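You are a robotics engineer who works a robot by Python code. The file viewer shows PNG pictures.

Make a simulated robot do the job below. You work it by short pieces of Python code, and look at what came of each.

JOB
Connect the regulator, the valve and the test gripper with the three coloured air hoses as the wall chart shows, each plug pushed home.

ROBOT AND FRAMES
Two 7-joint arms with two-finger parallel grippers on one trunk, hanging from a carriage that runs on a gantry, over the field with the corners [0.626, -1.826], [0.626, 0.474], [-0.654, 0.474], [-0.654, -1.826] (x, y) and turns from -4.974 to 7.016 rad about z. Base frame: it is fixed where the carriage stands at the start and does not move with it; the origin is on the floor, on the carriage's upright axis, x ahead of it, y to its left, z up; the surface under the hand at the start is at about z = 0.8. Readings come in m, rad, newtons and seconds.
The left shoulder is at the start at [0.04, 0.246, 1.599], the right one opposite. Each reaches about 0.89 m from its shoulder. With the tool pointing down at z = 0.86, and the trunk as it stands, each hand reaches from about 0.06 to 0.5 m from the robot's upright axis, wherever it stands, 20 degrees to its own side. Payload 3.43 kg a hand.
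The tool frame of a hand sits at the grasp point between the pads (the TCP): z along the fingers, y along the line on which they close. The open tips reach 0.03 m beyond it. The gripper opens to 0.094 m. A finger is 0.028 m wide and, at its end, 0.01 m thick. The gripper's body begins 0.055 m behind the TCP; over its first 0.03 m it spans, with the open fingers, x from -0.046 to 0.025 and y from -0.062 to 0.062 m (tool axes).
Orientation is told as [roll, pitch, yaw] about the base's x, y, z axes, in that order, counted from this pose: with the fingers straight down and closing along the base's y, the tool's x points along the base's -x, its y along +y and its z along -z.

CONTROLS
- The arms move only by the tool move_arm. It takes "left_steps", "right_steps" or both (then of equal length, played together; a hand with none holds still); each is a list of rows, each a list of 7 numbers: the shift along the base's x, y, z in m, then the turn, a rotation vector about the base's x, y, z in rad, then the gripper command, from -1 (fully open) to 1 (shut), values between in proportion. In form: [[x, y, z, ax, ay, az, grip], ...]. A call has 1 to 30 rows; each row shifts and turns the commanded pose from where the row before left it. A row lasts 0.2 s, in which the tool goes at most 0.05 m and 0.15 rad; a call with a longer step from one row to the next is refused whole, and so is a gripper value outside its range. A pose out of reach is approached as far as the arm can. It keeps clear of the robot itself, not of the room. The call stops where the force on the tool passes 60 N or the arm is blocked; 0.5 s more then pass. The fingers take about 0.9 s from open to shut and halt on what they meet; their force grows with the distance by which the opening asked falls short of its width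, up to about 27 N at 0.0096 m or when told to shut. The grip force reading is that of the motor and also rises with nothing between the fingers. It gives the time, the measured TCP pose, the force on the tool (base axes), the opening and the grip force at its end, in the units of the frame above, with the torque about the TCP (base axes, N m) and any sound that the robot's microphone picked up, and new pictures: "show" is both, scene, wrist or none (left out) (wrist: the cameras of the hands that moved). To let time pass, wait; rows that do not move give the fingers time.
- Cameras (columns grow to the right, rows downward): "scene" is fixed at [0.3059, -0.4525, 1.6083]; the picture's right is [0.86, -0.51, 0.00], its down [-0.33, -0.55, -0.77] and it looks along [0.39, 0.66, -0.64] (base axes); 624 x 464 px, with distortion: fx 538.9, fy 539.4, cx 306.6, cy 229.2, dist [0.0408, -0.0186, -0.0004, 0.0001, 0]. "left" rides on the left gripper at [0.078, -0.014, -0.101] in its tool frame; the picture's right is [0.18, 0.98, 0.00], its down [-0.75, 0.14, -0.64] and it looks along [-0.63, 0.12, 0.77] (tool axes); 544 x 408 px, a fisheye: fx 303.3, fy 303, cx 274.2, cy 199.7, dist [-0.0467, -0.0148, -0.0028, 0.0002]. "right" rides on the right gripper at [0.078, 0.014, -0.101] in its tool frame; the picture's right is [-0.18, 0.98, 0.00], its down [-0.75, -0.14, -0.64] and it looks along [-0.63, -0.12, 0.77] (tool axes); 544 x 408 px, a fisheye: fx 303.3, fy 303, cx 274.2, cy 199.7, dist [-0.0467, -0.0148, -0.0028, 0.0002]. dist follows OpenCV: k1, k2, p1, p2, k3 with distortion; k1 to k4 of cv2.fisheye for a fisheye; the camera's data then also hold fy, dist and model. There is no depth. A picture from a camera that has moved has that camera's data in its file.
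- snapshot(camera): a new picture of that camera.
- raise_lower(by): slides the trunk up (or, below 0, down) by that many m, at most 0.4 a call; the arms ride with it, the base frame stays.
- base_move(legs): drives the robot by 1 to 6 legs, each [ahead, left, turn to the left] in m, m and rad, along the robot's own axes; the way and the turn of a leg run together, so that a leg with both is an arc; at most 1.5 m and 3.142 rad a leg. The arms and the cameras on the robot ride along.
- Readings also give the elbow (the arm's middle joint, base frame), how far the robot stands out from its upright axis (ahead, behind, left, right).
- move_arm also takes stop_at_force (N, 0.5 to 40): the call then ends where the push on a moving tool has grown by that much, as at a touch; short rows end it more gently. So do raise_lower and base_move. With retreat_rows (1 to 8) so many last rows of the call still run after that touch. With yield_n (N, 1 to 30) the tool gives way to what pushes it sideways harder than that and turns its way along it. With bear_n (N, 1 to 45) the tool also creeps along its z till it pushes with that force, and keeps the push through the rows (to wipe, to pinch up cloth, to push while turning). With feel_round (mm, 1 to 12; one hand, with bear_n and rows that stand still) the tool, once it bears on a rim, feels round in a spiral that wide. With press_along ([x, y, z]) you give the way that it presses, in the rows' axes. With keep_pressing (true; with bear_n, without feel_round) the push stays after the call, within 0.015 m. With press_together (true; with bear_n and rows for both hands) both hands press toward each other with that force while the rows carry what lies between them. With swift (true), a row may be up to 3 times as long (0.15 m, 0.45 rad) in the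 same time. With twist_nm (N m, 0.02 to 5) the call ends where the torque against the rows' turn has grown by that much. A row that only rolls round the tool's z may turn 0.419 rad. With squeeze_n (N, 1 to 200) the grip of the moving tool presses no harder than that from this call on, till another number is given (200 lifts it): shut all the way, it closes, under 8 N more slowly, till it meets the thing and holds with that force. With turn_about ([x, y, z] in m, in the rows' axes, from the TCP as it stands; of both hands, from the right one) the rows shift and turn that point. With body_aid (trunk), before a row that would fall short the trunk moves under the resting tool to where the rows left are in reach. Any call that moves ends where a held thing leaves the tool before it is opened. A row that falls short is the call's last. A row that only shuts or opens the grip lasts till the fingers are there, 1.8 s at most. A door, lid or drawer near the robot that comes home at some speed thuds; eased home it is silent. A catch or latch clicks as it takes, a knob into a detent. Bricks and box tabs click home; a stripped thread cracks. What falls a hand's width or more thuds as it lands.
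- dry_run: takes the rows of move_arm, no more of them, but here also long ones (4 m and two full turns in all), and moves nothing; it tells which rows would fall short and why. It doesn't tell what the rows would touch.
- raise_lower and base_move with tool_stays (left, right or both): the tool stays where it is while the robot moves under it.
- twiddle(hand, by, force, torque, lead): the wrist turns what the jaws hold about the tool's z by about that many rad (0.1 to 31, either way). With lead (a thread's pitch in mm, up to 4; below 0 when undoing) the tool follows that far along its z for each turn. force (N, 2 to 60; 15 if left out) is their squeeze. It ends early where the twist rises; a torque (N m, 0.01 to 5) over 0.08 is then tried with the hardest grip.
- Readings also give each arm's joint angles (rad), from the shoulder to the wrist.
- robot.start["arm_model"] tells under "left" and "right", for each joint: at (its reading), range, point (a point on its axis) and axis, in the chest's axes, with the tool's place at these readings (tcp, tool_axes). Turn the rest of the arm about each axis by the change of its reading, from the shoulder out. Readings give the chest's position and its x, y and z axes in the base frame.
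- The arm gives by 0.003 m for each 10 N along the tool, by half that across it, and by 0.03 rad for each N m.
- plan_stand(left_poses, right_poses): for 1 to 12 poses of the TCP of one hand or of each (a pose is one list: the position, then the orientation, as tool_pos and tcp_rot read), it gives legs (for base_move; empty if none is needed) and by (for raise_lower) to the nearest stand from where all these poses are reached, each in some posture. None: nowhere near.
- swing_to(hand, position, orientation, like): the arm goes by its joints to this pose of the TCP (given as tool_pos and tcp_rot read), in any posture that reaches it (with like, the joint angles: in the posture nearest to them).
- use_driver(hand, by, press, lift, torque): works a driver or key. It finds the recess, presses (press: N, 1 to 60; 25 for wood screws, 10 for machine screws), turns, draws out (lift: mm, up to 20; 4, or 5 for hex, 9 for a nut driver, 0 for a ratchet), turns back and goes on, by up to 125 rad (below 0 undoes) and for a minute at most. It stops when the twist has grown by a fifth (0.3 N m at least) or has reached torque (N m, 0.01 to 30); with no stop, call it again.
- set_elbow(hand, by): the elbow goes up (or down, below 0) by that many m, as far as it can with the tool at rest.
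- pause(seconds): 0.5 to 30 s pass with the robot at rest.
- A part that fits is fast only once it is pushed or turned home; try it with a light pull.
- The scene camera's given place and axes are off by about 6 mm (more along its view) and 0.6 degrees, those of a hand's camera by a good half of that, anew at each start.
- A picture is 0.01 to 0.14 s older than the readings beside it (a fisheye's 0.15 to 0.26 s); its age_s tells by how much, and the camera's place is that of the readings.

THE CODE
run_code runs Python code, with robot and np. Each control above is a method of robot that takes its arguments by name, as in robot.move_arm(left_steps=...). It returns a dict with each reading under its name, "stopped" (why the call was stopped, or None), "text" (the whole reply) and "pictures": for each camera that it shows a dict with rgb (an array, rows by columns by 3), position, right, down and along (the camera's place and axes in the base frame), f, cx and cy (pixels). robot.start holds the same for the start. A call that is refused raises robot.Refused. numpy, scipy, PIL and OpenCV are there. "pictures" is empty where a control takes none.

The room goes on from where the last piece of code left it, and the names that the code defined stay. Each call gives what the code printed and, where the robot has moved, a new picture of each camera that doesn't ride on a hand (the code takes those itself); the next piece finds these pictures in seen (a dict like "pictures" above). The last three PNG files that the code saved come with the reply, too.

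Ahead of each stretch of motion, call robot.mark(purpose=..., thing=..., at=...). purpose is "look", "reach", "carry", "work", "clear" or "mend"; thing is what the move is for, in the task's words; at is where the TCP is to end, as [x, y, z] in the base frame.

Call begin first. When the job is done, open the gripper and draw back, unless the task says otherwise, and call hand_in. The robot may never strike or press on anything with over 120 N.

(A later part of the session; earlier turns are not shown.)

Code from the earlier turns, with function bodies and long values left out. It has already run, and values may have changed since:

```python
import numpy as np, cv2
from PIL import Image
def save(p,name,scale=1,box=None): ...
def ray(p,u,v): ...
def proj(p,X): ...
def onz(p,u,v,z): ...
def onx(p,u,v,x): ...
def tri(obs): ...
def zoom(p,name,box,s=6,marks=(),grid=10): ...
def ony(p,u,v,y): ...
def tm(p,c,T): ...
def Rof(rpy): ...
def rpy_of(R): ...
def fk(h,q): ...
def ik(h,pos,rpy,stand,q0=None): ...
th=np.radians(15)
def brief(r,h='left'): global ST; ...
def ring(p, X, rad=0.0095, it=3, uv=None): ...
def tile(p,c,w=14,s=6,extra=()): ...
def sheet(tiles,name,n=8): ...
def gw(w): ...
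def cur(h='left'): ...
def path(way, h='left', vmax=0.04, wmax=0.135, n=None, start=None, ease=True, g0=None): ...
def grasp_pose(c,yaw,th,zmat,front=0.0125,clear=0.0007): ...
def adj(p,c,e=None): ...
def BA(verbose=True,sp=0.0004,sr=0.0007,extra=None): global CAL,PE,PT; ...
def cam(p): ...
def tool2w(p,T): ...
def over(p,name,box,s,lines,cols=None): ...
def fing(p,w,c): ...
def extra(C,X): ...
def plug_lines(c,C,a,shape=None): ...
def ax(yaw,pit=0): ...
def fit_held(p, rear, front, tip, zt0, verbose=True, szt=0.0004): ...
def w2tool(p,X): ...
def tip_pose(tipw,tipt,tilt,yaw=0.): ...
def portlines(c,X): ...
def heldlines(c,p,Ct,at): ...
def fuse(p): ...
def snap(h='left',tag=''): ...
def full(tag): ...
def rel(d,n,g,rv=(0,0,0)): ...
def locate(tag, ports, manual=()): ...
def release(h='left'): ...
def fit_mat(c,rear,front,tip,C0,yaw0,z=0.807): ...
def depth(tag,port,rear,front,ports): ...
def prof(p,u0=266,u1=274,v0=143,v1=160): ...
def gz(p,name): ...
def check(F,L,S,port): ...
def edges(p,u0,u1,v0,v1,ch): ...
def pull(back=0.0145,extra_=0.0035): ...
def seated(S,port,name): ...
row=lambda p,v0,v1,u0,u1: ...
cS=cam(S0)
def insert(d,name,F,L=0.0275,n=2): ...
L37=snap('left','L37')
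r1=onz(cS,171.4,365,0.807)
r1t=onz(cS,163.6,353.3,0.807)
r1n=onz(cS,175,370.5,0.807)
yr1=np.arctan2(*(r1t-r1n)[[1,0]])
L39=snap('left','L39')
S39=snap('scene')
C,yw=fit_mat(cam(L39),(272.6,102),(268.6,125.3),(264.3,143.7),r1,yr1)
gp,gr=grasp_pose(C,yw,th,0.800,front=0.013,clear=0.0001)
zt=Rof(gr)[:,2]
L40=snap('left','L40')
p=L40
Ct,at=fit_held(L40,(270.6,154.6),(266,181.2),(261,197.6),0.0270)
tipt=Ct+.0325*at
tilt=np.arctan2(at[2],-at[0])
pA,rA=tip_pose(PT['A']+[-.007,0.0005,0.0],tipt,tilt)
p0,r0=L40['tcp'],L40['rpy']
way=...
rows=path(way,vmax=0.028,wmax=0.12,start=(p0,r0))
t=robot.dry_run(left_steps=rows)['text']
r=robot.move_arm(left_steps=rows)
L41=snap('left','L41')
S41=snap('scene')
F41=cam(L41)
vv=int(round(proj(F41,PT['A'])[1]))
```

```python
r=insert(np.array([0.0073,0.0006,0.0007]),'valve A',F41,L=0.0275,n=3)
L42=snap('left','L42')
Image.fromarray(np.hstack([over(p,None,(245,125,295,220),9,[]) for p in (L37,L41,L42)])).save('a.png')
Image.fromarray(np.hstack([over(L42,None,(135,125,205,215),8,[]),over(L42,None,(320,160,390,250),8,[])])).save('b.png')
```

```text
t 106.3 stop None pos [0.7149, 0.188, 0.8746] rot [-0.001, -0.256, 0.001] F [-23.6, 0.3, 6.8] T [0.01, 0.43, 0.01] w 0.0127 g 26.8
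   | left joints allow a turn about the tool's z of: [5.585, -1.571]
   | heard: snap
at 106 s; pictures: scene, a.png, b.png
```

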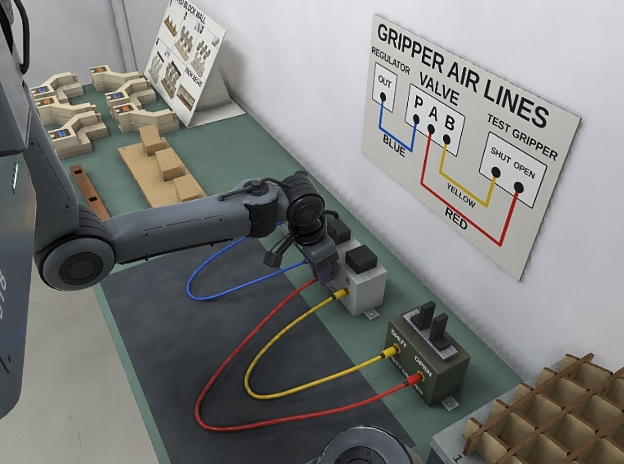

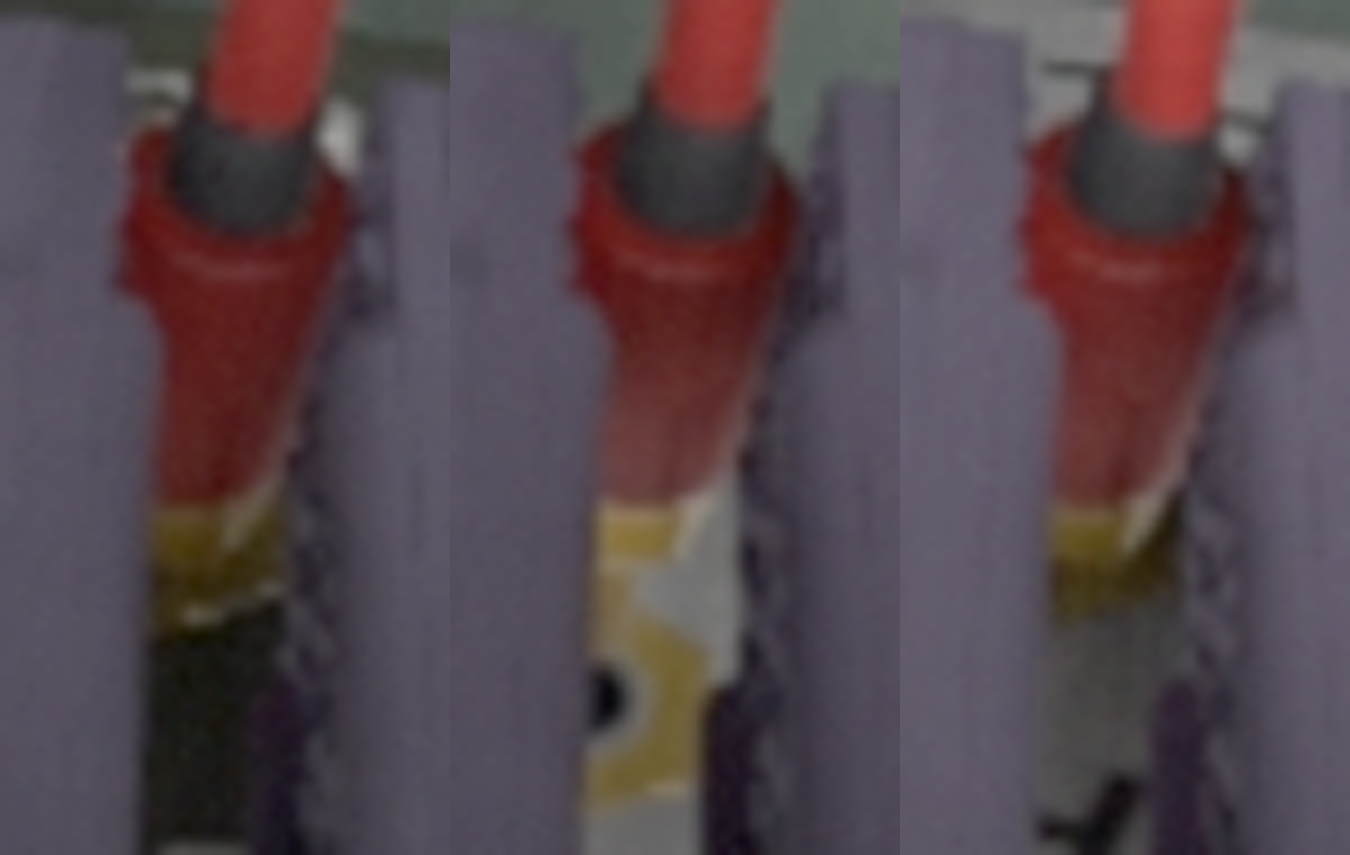

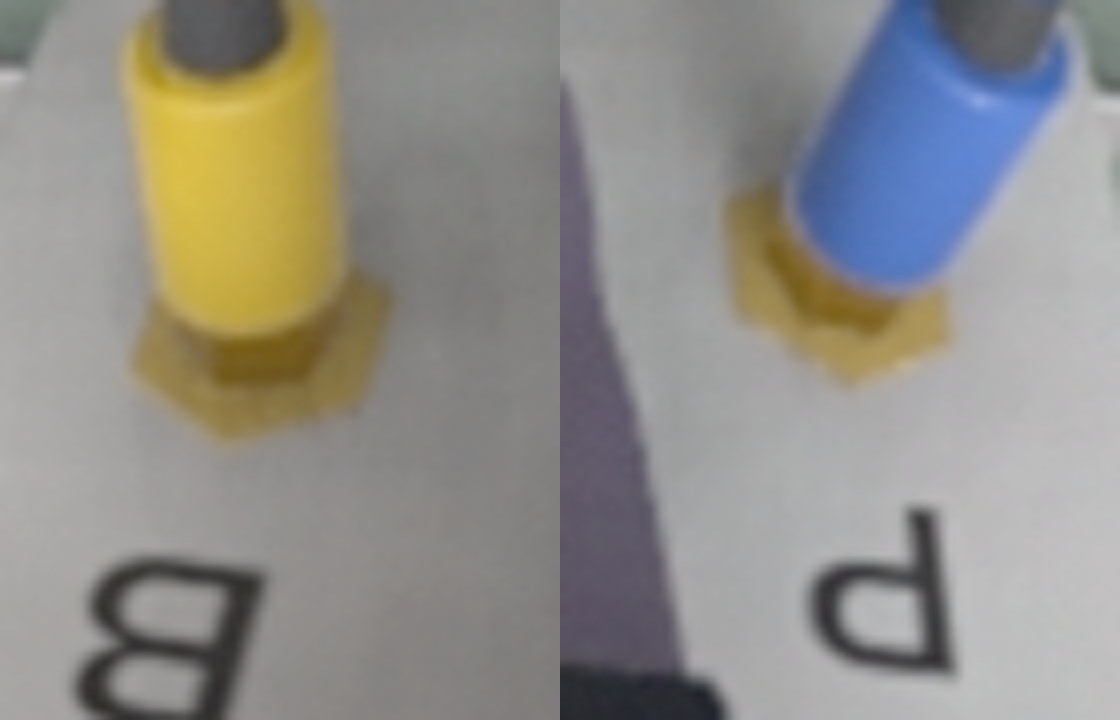

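```python
r=pull(0.0132,0.0032)
L43=snap('left','L43')
Image.fromarray(np.hstack([over(p,None,(245,125,295,220),7,[]) for p in (L42,L43)])).save('a.png')
```

```text
t 107.4 stop None pos [0.7149, 0.1879, 0.8746] rot [0.0, -0.257, 0.003] F [5.6, 1.2, -3.2] T [0.04, -0.01, 0.05] w 0.0127 g 27.2
   | left joints allow a turn about the tool's z of: [5.061, -1.571]
at 107 s; pictures: scene, a.png
```

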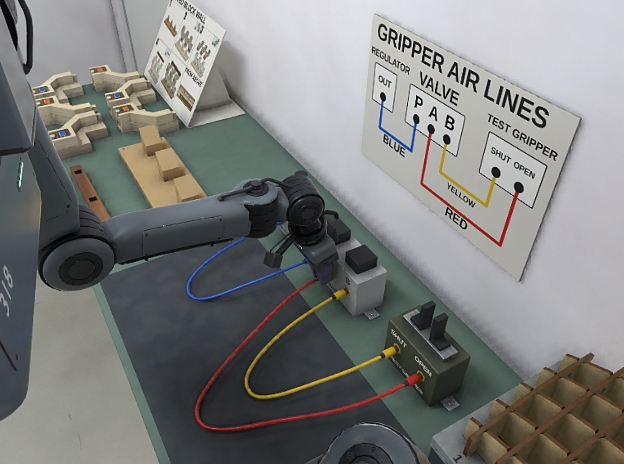

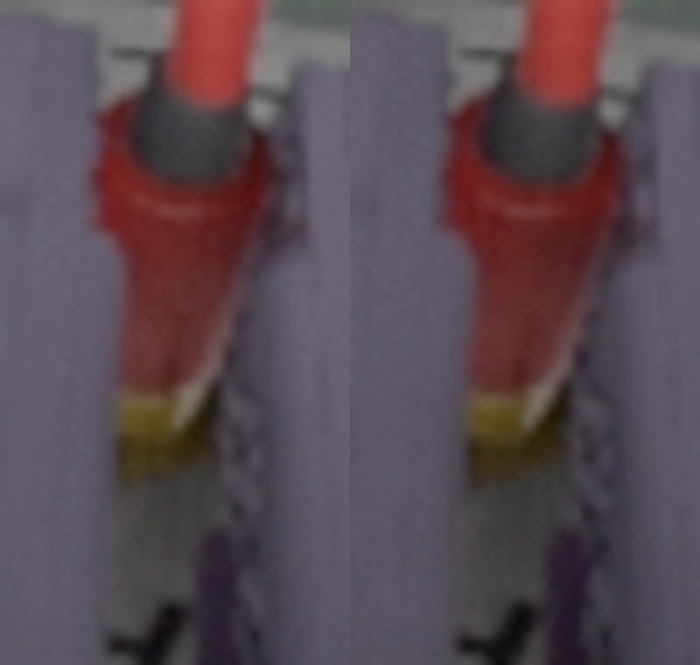

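```python
p0,r0=cur(); end=np.array([0.63,0.20,1.03])
robot.mark(purpose='clear',thing='red plug in valve A',at=end.tolist())
r=robot.move_arm(left_steps=[[0.002,0,0,0,0,0,1],[0,0,0,0,0,0,gw(0.030)]]); brief(r)
p0,r0=cur()
rows=path([(p0+[-0.014,0,0.04],r0,gw(.032)),(end,[0,-0.15,0],-1)],vmax=0.035,g0=gw(.030))
r=robot.move_arm(left_steps=rows); brief(r)
L44=snap('left','L44'); S44=snap('scene'); save(L44,'l.png',2.5); save(S44,'s.png',2)
T=[seated(S44,k,None) for k in ('OUT','P','A','B','SHUT','OPEN')]
T=[cv2.resize(t,None,fx=.65,fy=.65,interpolation=cv2.INTER_AREA) for t in T]; sheet(T,'a.png',2)
```

```text
t 108.3 stop None pos [0.7147, 0.188, 0.8746] rot [-0.001, -0.257, -0.004] F [0.1, -1.2, -0.8] T [0.0, -0.01, 0.01] w 0.03 g 0.0
   | left joints allow a turn about the tool's z of: [5.585, -1.571]
t 110.0 stop None pos [0.6383, 0.1988, 1.0192] rot [0.001, -0.168, 0.001] F [0.1, -1.1, 0.2] T [0.02, -0.02, -0.02] w 0.0863 g 0.0
   | left hand out of reach, approached as far as the arm can: row 6 (row 6: the arm would meet the robot's body; short by 0.006 m and 0.0 rad)
   | left joints allow a turn about the tool's z of: [0.0, -3.665]
at 110 s; pictures: scene, l.png, s.png, a.png
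```

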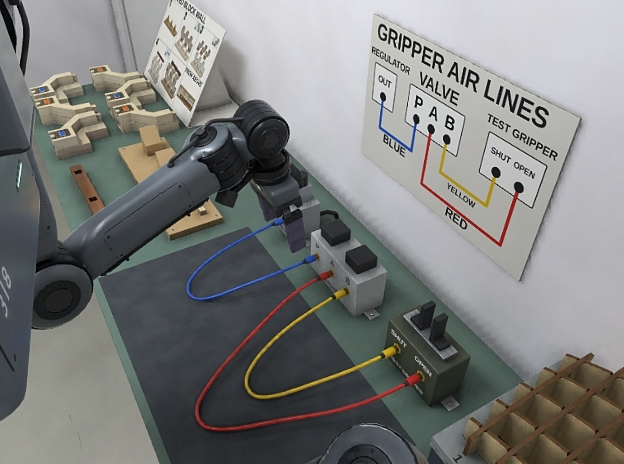

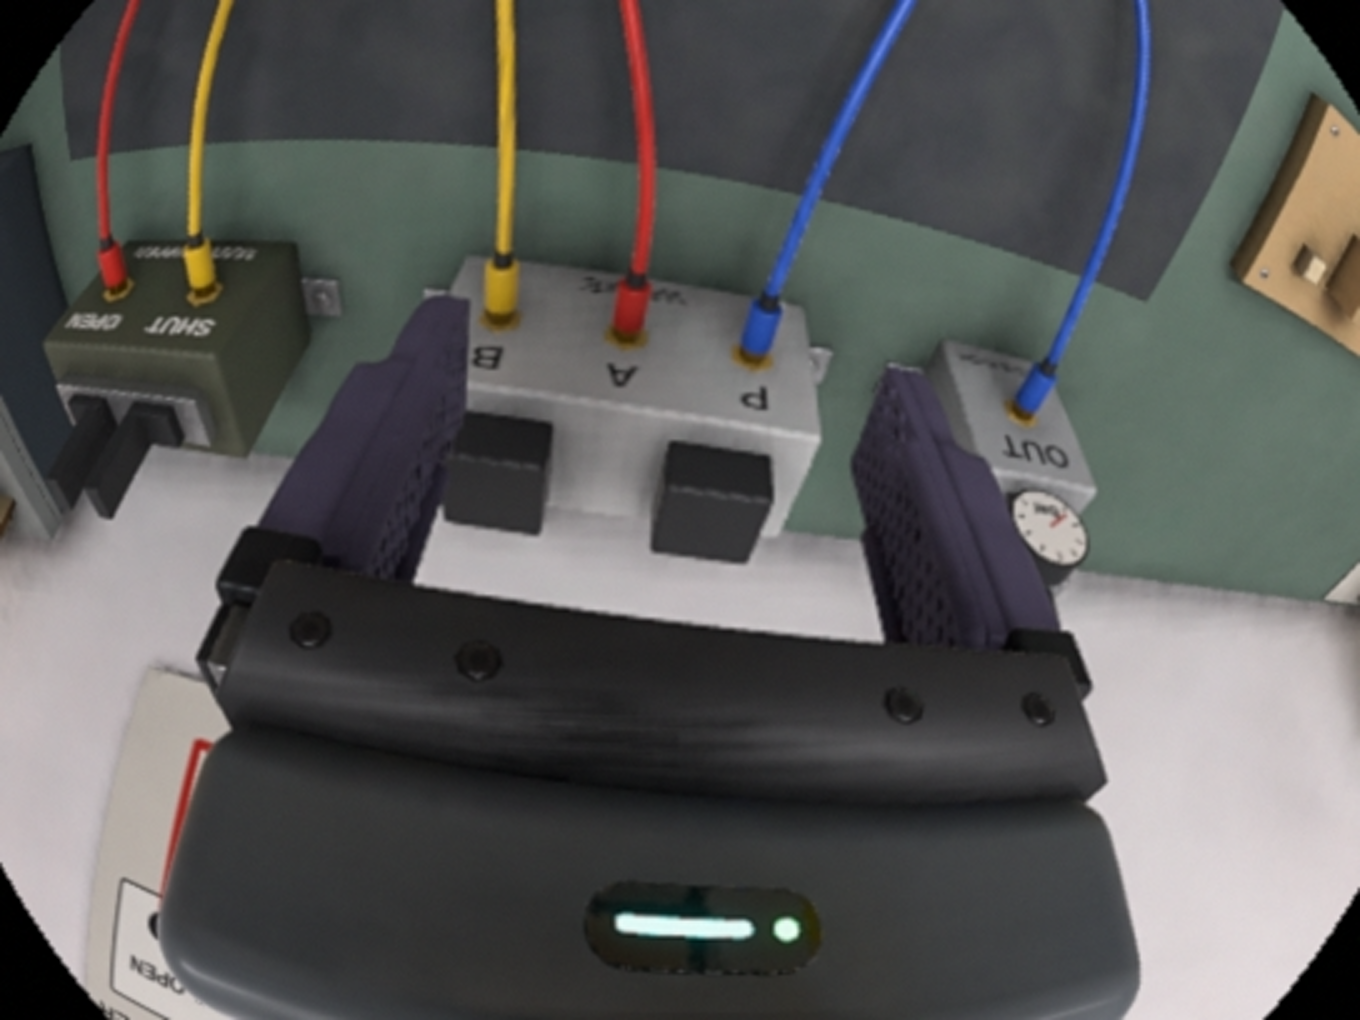

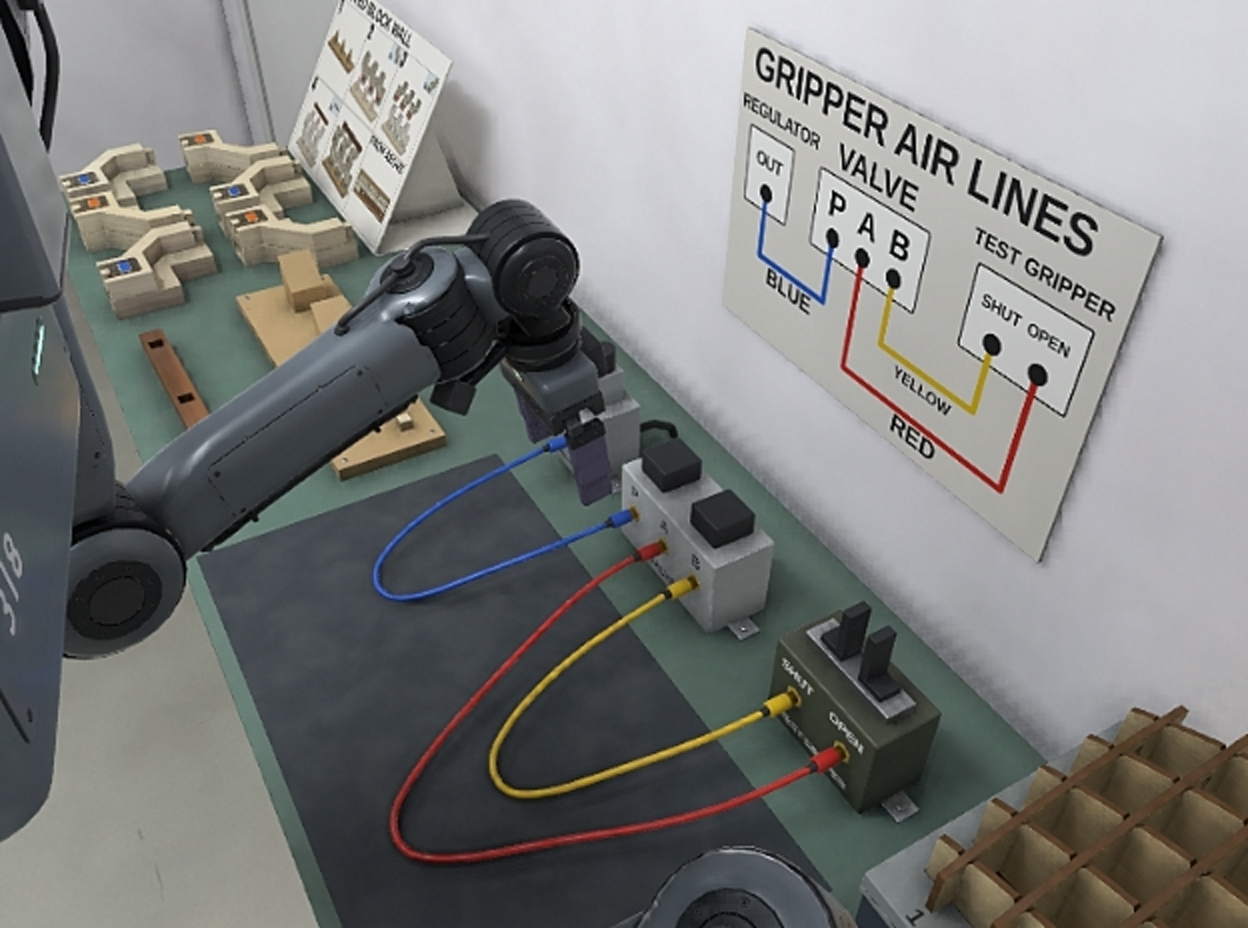

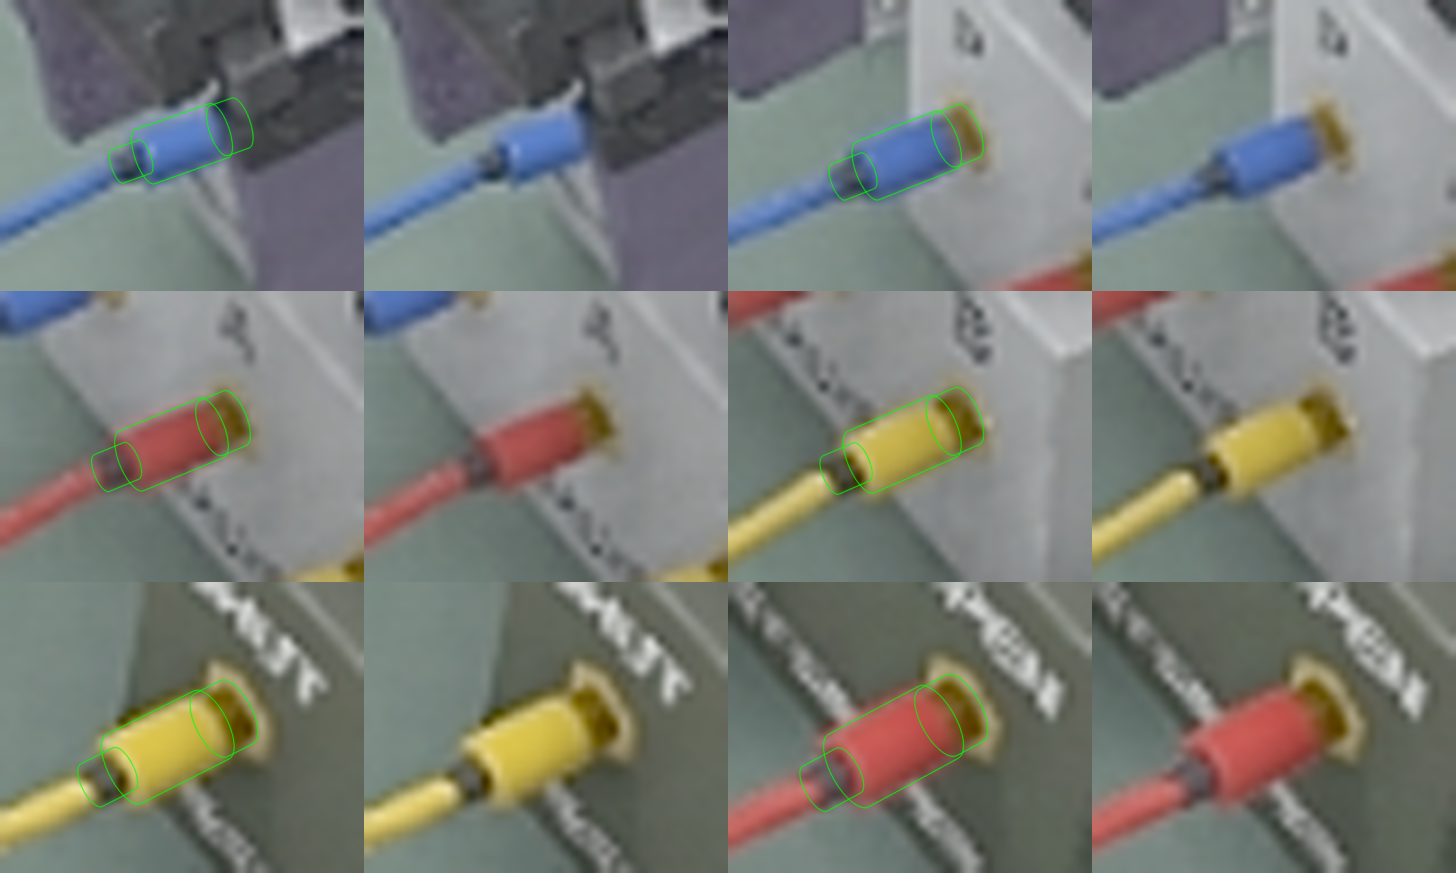

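Request:
hand_in()

```text
Handed in.
```

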